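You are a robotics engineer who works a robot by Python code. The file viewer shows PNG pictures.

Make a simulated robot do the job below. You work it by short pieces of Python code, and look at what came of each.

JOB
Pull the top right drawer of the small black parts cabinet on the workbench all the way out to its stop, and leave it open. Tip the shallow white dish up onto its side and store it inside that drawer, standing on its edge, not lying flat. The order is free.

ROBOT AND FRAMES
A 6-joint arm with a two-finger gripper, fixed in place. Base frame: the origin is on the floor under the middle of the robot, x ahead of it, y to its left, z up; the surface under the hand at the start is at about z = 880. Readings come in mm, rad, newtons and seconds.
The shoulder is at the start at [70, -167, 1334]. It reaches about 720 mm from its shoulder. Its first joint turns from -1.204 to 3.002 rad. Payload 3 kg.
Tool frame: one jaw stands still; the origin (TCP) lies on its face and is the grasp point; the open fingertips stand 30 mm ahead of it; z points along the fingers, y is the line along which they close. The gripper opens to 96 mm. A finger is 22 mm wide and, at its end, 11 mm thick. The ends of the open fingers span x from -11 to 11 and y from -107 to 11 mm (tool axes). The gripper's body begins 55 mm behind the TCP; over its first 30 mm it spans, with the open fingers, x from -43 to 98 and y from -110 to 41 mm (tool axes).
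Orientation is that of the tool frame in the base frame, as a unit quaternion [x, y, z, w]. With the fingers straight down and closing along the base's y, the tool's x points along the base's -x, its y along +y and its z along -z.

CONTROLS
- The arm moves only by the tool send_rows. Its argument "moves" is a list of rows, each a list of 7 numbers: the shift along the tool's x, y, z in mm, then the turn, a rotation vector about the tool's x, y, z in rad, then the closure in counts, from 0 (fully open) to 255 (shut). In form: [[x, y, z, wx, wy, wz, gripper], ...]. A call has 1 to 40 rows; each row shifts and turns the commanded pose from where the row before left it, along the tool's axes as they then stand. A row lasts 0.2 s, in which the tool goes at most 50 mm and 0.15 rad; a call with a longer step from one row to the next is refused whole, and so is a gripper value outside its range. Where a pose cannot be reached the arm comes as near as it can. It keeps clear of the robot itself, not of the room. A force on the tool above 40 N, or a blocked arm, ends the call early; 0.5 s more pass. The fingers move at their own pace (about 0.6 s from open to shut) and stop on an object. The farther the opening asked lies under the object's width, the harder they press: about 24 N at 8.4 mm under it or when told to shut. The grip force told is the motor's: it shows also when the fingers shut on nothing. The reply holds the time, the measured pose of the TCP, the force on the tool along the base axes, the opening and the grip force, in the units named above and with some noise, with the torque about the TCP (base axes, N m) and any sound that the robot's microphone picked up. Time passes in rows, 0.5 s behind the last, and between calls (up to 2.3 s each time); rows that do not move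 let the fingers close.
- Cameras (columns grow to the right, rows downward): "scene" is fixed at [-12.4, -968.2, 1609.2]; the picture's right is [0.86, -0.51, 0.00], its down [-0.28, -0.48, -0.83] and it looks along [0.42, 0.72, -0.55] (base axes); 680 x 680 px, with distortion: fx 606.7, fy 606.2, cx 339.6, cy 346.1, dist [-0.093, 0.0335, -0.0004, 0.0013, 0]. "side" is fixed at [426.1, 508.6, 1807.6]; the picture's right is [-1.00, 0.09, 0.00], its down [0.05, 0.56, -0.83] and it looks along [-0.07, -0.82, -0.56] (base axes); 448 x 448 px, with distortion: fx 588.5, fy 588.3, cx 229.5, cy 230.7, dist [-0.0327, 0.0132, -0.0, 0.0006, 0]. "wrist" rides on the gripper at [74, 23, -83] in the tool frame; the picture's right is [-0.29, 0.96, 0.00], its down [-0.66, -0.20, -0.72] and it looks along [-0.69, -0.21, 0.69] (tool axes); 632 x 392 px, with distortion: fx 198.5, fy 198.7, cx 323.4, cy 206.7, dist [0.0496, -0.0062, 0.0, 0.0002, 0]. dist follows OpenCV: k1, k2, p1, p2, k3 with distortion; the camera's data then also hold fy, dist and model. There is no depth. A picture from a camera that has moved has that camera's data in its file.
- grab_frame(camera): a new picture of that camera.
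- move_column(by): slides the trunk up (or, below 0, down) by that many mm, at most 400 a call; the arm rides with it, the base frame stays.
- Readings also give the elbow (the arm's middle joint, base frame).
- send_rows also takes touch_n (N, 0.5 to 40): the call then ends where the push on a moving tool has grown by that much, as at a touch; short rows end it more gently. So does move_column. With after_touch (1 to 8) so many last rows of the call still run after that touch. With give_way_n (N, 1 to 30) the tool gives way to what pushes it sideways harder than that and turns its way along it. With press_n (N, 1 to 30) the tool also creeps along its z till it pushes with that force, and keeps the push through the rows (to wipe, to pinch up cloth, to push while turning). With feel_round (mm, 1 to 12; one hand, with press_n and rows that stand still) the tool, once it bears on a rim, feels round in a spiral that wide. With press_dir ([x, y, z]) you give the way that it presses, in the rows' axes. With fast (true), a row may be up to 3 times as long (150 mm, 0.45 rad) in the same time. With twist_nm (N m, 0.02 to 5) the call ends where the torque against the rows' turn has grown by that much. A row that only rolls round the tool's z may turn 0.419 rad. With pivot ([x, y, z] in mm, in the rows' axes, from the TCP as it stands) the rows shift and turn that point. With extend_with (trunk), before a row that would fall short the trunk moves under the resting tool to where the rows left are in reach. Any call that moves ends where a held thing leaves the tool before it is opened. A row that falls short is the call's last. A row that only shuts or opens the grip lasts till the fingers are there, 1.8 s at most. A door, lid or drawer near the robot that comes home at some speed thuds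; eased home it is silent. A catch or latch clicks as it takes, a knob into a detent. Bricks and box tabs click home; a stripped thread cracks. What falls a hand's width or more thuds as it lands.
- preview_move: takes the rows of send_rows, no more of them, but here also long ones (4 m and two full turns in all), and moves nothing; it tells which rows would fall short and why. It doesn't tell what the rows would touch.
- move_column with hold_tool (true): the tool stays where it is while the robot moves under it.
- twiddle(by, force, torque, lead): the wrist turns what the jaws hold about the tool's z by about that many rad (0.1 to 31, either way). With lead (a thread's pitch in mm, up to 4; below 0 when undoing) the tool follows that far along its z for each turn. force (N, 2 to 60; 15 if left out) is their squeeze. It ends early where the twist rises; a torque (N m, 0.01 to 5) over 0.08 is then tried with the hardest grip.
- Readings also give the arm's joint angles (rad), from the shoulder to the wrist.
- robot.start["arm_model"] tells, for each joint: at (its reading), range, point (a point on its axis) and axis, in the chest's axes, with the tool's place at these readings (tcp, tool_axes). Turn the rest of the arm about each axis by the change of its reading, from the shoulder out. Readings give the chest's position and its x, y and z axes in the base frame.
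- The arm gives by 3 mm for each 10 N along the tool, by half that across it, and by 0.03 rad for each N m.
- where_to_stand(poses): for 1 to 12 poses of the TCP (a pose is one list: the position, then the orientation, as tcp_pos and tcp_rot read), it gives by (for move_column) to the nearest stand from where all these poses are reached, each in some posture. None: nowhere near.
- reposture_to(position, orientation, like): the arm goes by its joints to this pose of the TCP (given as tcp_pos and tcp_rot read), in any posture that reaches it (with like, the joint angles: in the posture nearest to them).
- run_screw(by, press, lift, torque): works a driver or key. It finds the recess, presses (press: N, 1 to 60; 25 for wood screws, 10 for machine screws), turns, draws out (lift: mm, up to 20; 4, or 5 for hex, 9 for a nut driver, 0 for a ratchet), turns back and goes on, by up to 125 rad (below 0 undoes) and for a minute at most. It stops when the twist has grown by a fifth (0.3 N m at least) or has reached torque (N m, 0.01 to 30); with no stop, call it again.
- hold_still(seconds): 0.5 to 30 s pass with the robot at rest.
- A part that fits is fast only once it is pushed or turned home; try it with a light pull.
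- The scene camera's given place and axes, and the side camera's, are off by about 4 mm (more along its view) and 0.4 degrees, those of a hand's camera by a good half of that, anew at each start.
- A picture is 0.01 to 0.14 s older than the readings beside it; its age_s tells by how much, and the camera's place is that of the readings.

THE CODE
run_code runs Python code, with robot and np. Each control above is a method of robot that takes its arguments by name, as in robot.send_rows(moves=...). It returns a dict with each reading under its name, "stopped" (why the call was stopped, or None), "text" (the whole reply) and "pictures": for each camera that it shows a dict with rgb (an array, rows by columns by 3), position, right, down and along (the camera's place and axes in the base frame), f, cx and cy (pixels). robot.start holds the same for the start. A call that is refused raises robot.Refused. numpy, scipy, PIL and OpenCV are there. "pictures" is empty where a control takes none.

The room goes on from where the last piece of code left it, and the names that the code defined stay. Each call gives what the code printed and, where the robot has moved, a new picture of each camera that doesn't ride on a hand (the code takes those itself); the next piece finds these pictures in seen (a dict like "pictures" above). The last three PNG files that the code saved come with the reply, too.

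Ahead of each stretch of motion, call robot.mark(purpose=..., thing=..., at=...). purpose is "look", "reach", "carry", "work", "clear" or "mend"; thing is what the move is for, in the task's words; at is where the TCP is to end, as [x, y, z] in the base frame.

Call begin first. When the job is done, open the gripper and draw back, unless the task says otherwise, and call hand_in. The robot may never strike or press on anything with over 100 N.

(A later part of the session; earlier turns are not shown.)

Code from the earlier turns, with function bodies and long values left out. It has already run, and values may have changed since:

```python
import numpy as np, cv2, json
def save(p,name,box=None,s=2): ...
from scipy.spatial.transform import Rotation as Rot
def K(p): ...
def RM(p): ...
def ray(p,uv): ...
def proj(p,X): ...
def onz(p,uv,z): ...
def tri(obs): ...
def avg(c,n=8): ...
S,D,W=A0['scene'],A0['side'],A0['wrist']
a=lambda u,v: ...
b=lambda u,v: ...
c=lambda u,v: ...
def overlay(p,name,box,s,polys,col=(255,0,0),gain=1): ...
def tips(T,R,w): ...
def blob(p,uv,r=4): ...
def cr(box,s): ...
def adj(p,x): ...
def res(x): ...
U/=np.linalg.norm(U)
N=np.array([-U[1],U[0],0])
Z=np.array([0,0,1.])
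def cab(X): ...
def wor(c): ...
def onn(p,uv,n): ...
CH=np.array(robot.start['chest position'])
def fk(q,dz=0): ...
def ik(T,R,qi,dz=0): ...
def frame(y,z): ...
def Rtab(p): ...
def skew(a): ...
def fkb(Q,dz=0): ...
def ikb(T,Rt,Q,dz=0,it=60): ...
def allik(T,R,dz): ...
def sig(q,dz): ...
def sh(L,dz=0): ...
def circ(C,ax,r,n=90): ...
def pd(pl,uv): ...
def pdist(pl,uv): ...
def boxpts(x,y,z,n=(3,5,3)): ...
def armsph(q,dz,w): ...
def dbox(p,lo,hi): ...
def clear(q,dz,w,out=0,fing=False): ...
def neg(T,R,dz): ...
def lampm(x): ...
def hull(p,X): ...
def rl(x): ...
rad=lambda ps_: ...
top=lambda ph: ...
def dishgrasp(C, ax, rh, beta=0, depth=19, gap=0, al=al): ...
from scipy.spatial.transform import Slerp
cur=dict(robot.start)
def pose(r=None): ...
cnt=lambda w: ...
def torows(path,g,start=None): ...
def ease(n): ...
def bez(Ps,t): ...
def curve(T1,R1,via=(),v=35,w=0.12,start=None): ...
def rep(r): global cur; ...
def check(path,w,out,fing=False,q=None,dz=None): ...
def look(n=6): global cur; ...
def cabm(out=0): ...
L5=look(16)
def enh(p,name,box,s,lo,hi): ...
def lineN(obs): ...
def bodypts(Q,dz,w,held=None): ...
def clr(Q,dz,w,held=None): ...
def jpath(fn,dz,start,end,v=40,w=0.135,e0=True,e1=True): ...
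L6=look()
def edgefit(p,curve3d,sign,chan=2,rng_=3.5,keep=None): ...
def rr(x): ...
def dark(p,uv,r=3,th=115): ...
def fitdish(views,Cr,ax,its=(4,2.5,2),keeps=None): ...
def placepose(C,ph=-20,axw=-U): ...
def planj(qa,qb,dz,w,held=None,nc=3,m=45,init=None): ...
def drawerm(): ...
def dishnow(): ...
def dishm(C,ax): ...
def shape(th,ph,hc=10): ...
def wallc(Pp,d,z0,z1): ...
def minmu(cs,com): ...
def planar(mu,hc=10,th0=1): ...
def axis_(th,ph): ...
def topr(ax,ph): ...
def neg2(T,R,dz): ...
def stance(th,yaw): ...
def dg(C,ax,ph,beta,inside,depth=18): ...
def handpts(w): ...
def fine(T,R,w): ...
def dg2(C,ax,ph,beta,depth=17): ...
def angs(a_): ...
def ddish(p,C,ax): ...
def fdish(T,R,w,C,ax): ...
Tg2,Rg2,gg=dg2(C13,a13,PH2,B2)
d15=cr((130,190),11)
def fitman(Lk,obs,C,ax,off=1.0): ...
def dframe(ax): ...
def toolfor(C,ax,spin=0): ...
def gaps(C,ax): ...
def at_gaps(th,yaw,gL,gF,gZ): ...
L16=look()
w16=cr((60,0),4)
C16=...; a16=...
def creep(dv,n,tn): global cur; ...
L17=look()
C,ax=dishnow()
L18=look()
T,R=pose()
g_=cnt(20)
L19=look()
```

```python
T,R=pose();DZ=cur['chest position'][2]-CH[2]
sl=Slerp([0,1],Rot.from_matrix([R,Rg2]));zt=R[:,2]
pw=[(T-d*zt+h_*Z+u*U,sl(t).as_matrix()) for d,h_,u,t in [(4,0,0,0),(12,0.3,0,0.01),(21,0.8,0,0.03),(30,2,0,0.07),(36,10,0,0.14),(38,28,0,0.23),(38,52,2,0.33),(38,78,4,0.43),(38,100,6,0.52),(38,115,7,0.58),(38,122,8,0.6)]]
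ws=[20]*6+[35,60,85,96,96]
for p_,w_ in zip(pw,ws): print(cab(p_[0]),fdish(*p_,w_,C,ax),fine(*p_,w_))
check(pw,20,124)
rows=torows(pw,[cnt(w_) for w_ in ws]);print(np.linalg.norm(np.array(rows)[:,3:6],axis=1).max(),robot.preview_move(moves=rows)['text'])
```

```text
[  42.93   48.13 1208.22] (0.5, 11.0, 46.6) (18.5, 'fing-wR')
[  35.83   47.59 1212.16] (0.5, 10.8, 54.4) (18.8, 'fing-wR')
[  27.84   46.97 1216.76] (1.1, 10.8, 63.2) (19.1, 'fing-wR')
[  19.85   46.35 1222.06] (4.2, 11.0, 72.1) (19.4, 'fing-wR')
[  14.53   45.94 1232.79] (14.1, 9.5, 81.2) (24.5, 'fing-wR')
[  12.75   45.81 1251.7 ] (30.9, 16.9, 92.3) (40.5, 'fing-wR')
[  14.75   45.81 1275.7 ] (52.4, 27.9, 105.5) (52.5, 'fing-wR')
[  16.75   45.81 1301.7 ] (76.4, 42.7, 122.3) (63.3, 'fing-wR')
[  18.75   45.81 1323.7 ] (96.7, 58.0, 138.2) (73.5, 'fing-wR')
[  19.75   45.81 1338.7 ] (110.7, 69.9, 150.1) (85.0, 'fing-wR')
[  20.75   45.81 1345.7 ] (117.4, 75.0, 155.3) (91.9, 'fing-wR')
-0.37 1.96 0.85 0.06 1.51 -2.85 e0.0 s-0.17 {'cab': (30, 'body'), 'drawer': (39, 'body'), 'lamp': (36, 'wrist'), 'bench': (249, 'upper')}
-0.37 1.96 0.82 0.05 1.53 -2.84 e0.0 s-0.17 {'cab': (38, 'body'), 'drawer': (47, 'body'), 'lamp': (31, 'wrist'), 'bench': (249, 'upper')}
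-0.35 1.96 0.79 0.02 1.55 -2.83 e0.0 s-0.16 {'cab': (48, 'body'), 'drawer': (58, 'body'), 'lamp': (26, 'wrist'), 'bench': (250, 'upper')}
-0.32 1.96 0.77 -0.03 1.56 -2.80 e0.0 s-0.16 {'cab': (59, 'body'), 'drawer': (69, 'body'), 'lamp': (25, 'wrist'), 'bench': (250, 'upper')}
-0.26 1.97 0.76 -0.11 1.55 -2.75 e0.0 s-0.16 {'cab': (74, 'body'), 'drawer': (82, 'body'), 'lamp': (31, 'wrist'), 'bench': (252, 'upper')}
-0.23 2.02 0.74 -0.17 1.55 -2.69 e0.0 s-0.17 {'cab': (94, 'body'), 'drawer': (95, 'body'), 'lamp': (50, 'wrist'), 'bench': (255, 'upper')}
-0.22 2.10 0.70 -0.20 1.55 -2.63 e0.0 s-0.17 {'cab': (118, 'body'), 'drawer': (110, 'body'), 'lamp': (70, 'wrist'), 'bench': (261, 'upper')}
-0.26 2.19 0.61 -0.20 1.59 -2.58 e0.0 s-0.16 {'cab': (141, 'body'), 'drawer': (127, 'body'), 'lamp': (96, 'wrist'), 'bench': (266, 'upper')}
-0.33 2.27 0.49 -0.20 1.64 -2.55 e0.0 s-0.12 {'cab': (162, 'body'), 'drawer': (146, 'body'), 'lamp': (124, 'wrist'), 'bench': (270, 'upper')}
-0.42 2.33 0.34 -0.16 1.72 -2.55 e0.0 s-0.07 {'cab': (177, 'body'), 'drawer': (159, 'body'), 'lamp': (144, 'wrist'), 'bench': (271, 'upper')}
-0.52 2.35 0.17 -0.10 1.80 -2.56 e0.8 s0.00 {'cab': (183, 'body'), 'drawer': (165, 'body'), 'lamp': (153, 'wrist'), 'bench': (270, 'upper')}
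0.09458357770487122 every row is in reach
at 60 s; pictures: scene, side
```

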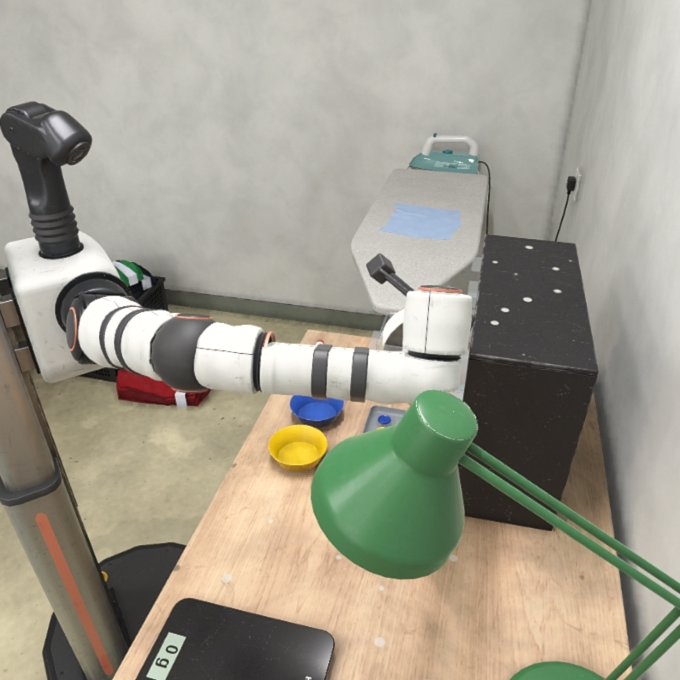

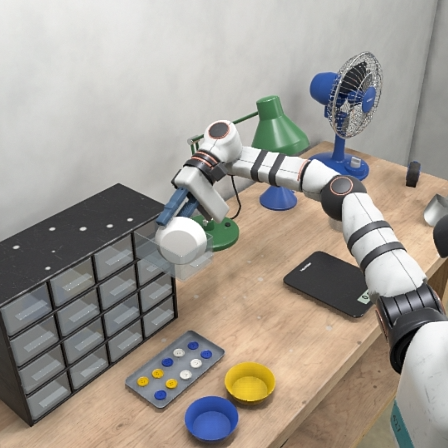

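```python
pw=[(T-d*zt+y_*R[:,1]+h_*Z+n_*N,sl(t).as_matrix()) for d,y_,h_,n_,t in [(2,1.5,0,0,0),(8,2,0,0,0),(15,2,0,0,0.01),(23,2,0.3,0,0.035),(31,2,1,0,0.07),(38,2,7,0,0.14),(40,2,24,1,0.23),(40,2,48,8,0.33),(40,2,74,20,0.43),(40,2,96,33,0.52),(40,2,110,43,0.58),(40,2,116,48,0.6)]]
ws=[20]*8+[45,75,96,96]
fd=[fdish(*p_,w_,C,ax) for p_,w_ in zip(pw,ws)];print(fd,min(fine(*p_,w_) for p_,w_ in zip(pw,ws)))
check(pw,20,124)
rows=torows(pw,[cnt(w_) for w_ in ws]);pv=robot.preview_move(moves=rows)['text'];print(pv)
if 'every row' in pv and min(f_[1] for f_ in fd)>7:
    robot.mark(purpose='clear',thing='shallow white dish',at=pw[-1][0].tolist())
    rep(robot.send_rows(moves=rows))
    L20=look()
    rep(robot.hold_still(seconds=6))
    L21=look()
    print('change',np.abs(L21['S']['rgb']-L20['S']['rgb'])[305:385,372:450].max(),np.abs(L21['D']['rgb']-L20['D']['rgb'])[214:280,150:215].max())
    overlay(L21['W'],'c.png',(60,0,400,270),4,dishm(C,ax)+drawerm())
    overlay(L21['S'],'a.png',(360,280,490,400),8,dishm(C,ax))
    overlay(L21['D'],'b.png',(130,190,220,285),11,dishm(C,ax))
```

```text
[(1.9, 9.3, 44.7), (2.4, 9.3, 50.6), (2.3, 9.6, 57.3), (2.8, 9.6, 64.9), (5.5, 10.1, 72.7), (14.3, 10.7, 81.8), (29.6, 17.0, 92.3), (50.0, 30.9, 107.3), (73.1, 45.4, 128.1), (93.5, 64.0, 149.1), (107.1, 79.5, 164.1), (113.2, 86.1, 170.9)] (19.9, 'fing-wR')
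-0.38 1.96 0.85 0.07 1.50 -2.85 e0.0 s-0.17 {'cab': (28, 'body'), 'drawer': (37, 'body'), 'lamp': (39, 'wrist'), 'bench': (250, 'upper')}
-0.39 1.97 0.82 0.07 1.53 -2.85 e0.0 s-0.17 {'cab': (33, 'body'), 'drawer': (43, 'body'), 'lamp': (35, 'wrist'), 'bench': (250, 'upper')}
-0.38 1.97 0.80 0.06 1.55 -2.84 e0.0 s-0.16 {'cab': (41, 'body'), 'drawer': (50, 'body'), 'lamp': (30, 'wrist'), 'bench': (250, 'upper')}
-0.36 1.96 0.78 0.03 1.56 -2.83 e0.0 s-0.16 {'cab': (50, 'body'), 'drawer': (60, 'body'), 'lamp': (26, 'wrist'), 'bench': (250, 'upper')}
-0.33 1.96 0.76 -0.02 1.57 -2.81 e0.0 s-0.16 {'cab': (60, 'body'), 'drawer': (70, 'body'), 'lamp': (25, 'wrist'), 'bench': (250, 'upper')}
-0.27 1.98 0.76 -0.10 1.56 -2.76 e0.0 s-0.16 {'cab': (75, 'body'), 'drawer': (82, 'body'), 'lamp': (30, 'wrist'), 'bench': (252, 'upper')}
-0.22 2.02 0.75 -0.18 1.55 -2.69 e0.0 s-0.17 {'cab': (94, 'body'), 'drawer': (95, 'body'), 'lamp': (48, 'wrist'), 'bench': (255, 'upper')}
-0.14 2.07 0.77 -0.28 1.54 -2.60 e0.0 s-0.19 {'cab': (121, 'body'), 'drawer': (111, 'body'), 'lamp': (70, 'wrist'), 'bench': (259, 'upper')}
-0.07 2.14 0.79 -0.36 1.54 -2.50 e0.0 s-0.21 {'cab': (152, 'body'), 'drawer': (130, 'body'), 'lamp': (97, 'wrist'), 'bench': (264, 'upper')}
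-0.01 2.20 0.82 -0.43 1.55 -2.42 e0.0 s-0.22 {'cab': (180, 'body'), 'drawer': (149, 'body'), 'lamp': (129, 'wrist'), 'bench': (268, 'upper')}
0.02 2.25 0.83 -0.47 1.56 -2.38 e0.0 s-0.24 {'cab': (200, 'body'), 'drawer': (163, 'body'), 'lamp': (153, 'wrist'), 'bench': (271, 'upper')}
0.03 2.27 0.84 -0.48 1.57 -2.36 e0.0 s-0.24 {'cab': (209, 'body'), 'drawer': (170, 'body'), 'lamp': (163, 'wrist'), 'bench': (272, 'upper')}
every row is in reach
t: 63.5
tcp_pos: [398.2, -431.9, 1343.7]
tcp_rot: [0.555, 0.754, 0.285, 0.205]
wrist_force: [0.1, -0.4, -0.3]
torque: [0.01, 0.0, -0.03]
grip_width: 96.0
grip_force: 0.1
joint angles: [0.051, 2.271, 0.0, 0.862, -0.49, 1.555, -2.339]
elbow: [89.5, -369.4, 1329.3]
joints allow a turn about the tool's z of: [5.236, -0.524]
trunk travel left (down, up): [-737.0, 203.0]
chest position: [-0.2, -4.5, 1158.7]
chest axes: [[1.0, 0.0, 0.0], [0.0, 1.0, 0.0027], [0.0, -0.0027, 1.0]]
cab [  12.72   92.59 1343.7 ]
t: 69.5
tcp_pos: [398.1, -431.9, 1343.8]
tcp_rot: [0.555, 0.754, 0.285, 0.205]
wrist_force: [-0.6, -0.3, 0.4]
mean force: [0.01, -0.03, 0.06]
torque: [-0.02, 0.04, -0.02]
grip_width: 96.0
grip_force: 0.2
joint angles: [0.052, 2.271, 0.0, 0.862, -0.49, 1.555, -2.339]
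elbow: [89.5, -369.4, 1329.3]
trunk travel left (down, up): [-737.0, 203.0]
chest position: [-0.2, -4.5, 1158.7]
chest axes: [[1.0, 0.0, 0.0], [0.0, 1.0, 0.0027], [0.0, -0.0027, 1.0]]
cab [  12.65   92.66 1343.8 ]
change 44.333333333333314 1.8333333333333144
at 70 s; pictures: scene, side, c.png, a.png, b.png
```

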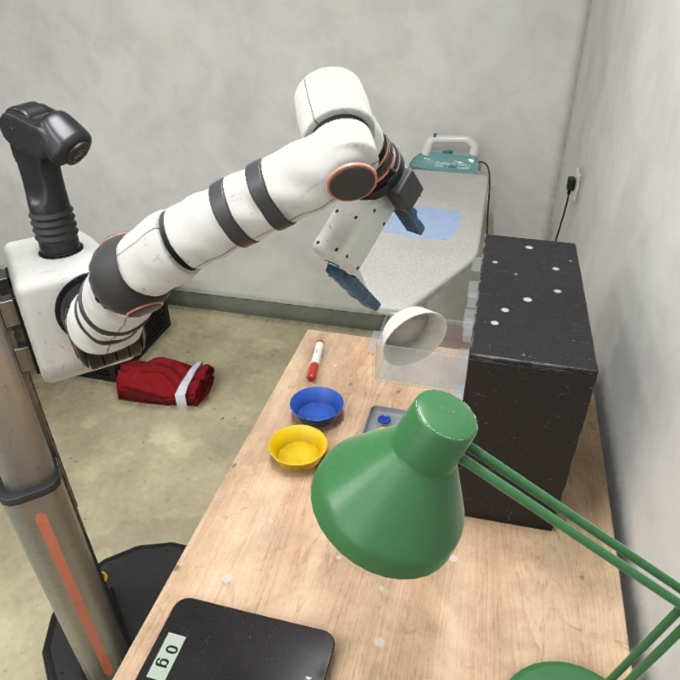

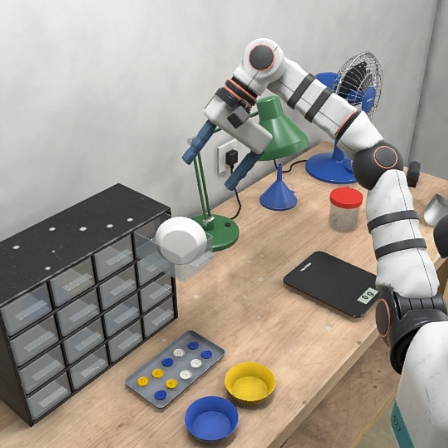

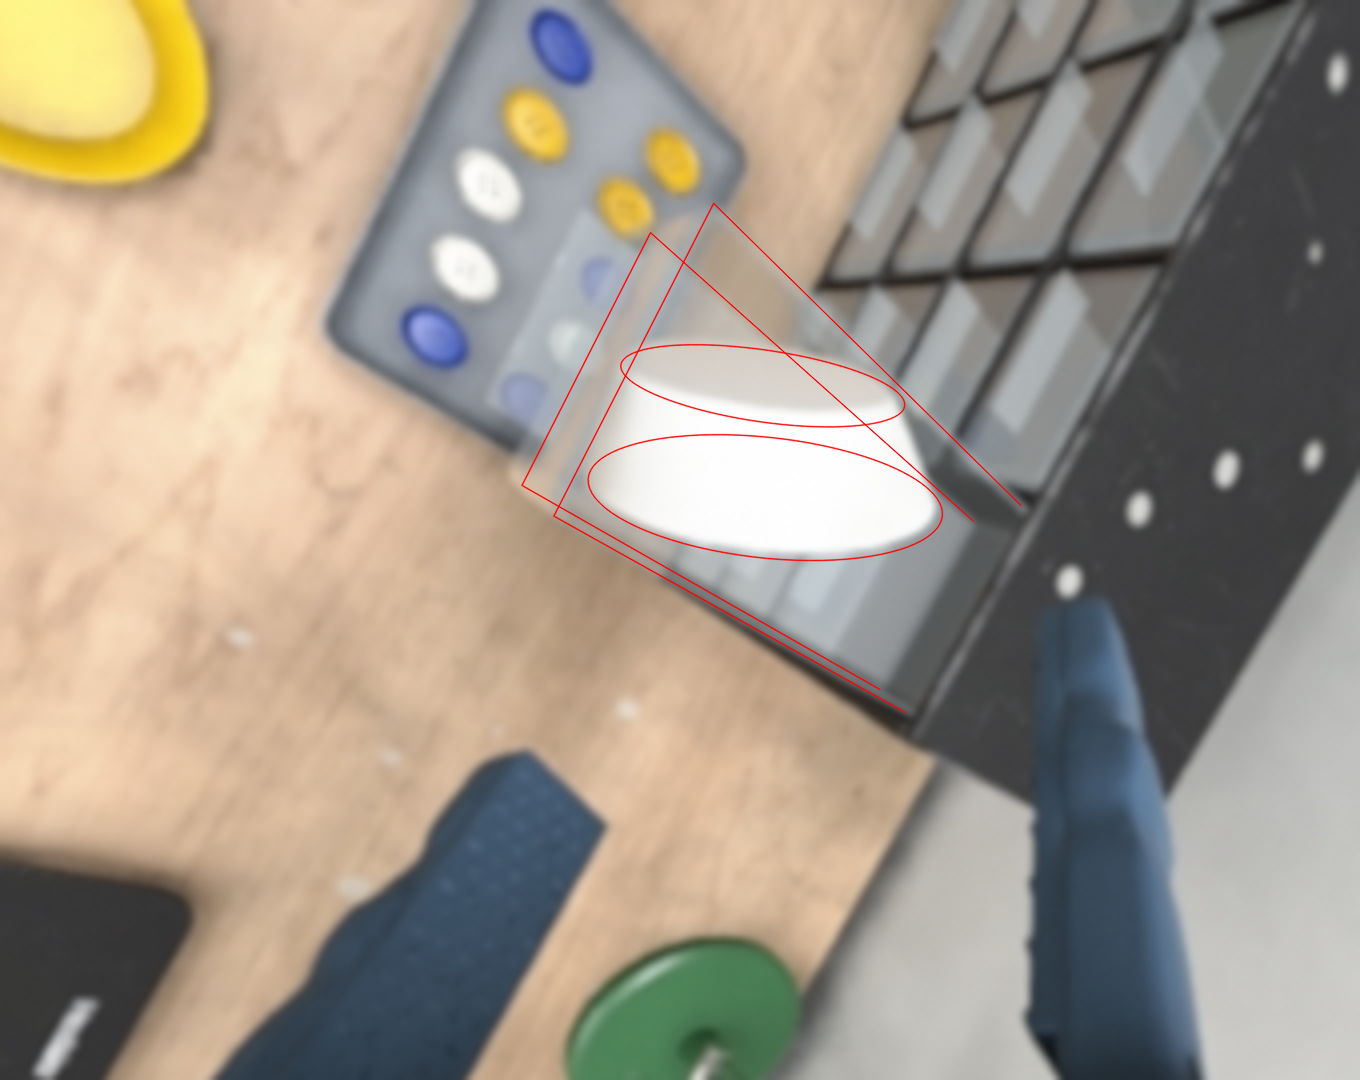

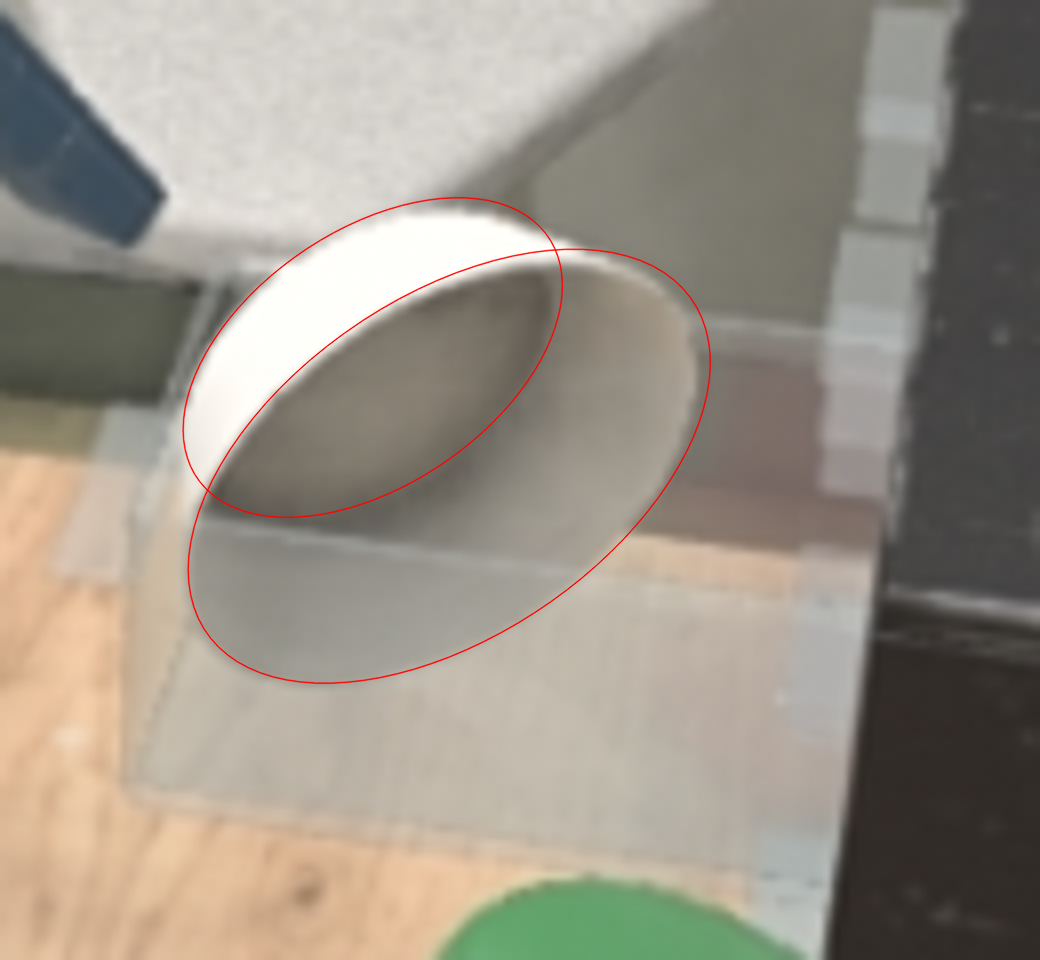

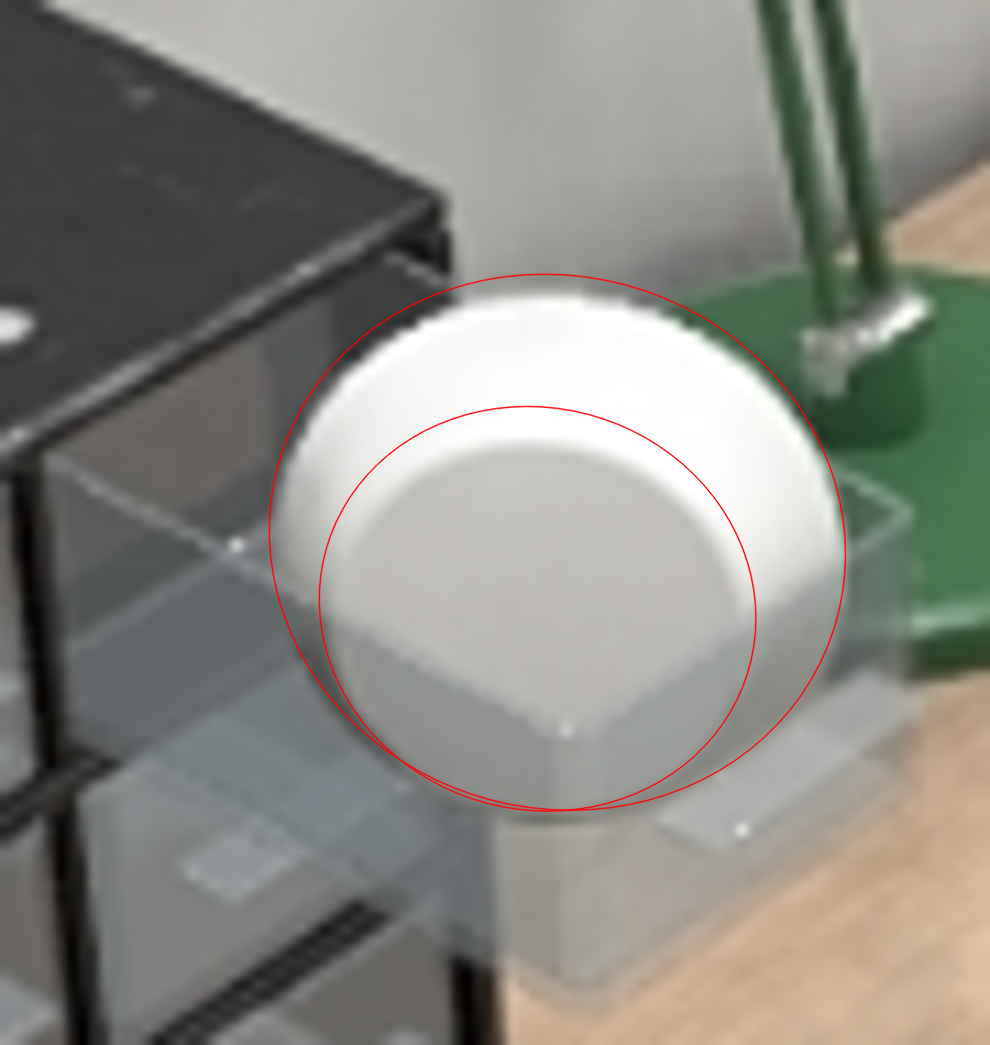

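```python
dd=np.abs(L21['S']['rgb']-L20['S']['rgb']).max(2)[305:385,372:450];print('changed px',[(int(x+372),int(y+305)) for y,x in np.argwhere(dd>6)])
print('drawer front vs at stop',np.abs(L21['S']['rgb']-L5['S']['rgb'])[362:384,370:384].max(),np.abs(L21['S']['rgb']-L6['S']['rgb'])[330:384,364:379].max())
s21=cr((360,280),8)
obs=[('S','r',s21(*q)) for q in [(620,262),(680,300),(700,370),(670,470),(580,575),(450,655),(320,685),(220,650),(190,570)]]+[('W','h',w16(*q)) for q in [(590,470),(640,525),(720,548),(820,556),(900,543),(938,505)]]+[('D','h',d15(*q)) for q in [(550,292),(700,330),(810,450),(843,560),(275,530),(350,375),(400,775),(560,825)]]
fitman(L21,obs,C,ax)
save(np.hstack([D['rgb'],L21['D']['rgb'],np.clip(np.abs(L21['D']['rgb']-D['rgb'])*4,0,255)]),'b.png',None,1.2)
save(np.clip(np.abs(L21['S']['rgb']-S['rgb'])*4,0,255),'a.png',None,1)
```

```text
changed px [(379, 305), (380, 305), (378, 306), (379, 306), (380, 306), (378, 307), (379, 307), (378, 308), (379, 308), (372, 309), (373, 309), (374, 309), (377, 309), (378, 309), (372, 310), (373, 310), (374, 310)]
drawer front vs at stop 6.416666666666657 14.166666666666657
rms 0.58 [ 0.86 -0.35 -0.86 -1.5 ] centre [  70.98   91.49 1160.86] lean,yaw [-13.41  38.82]
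at 70 s; pictures: b.png, a.png
```

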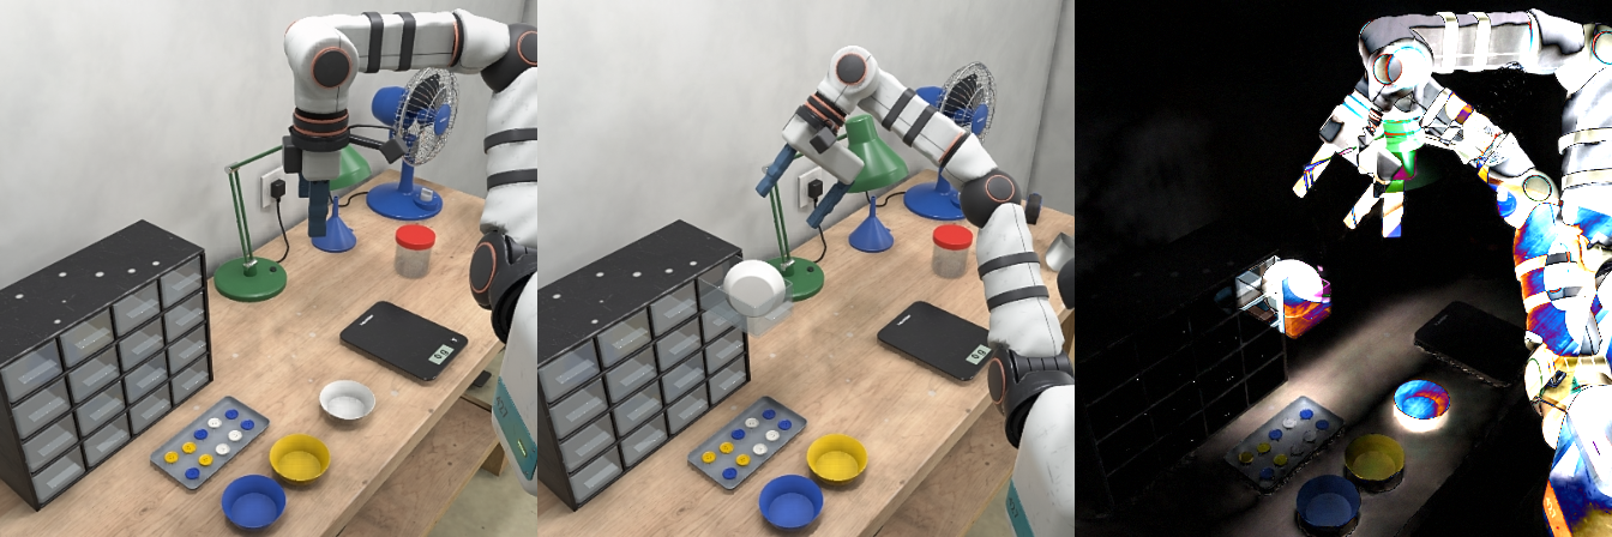

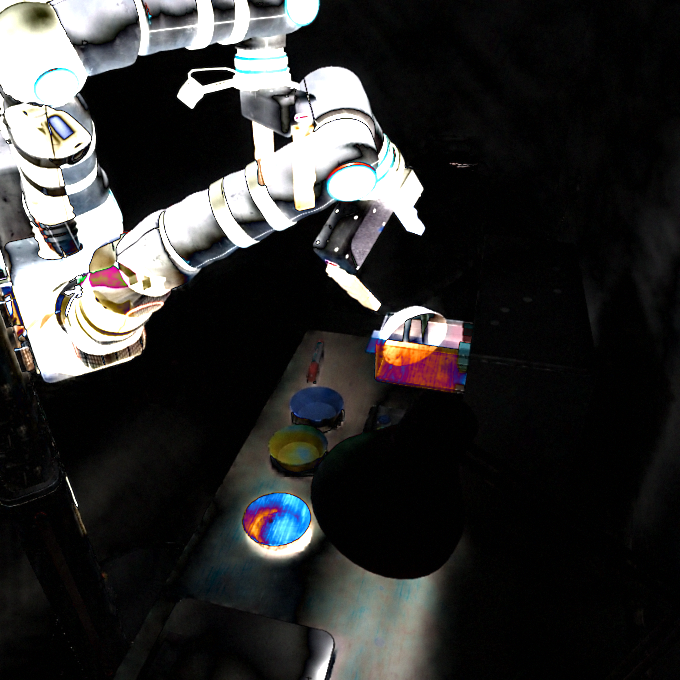

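Request:
hand_in()

```text
Handed in.
```

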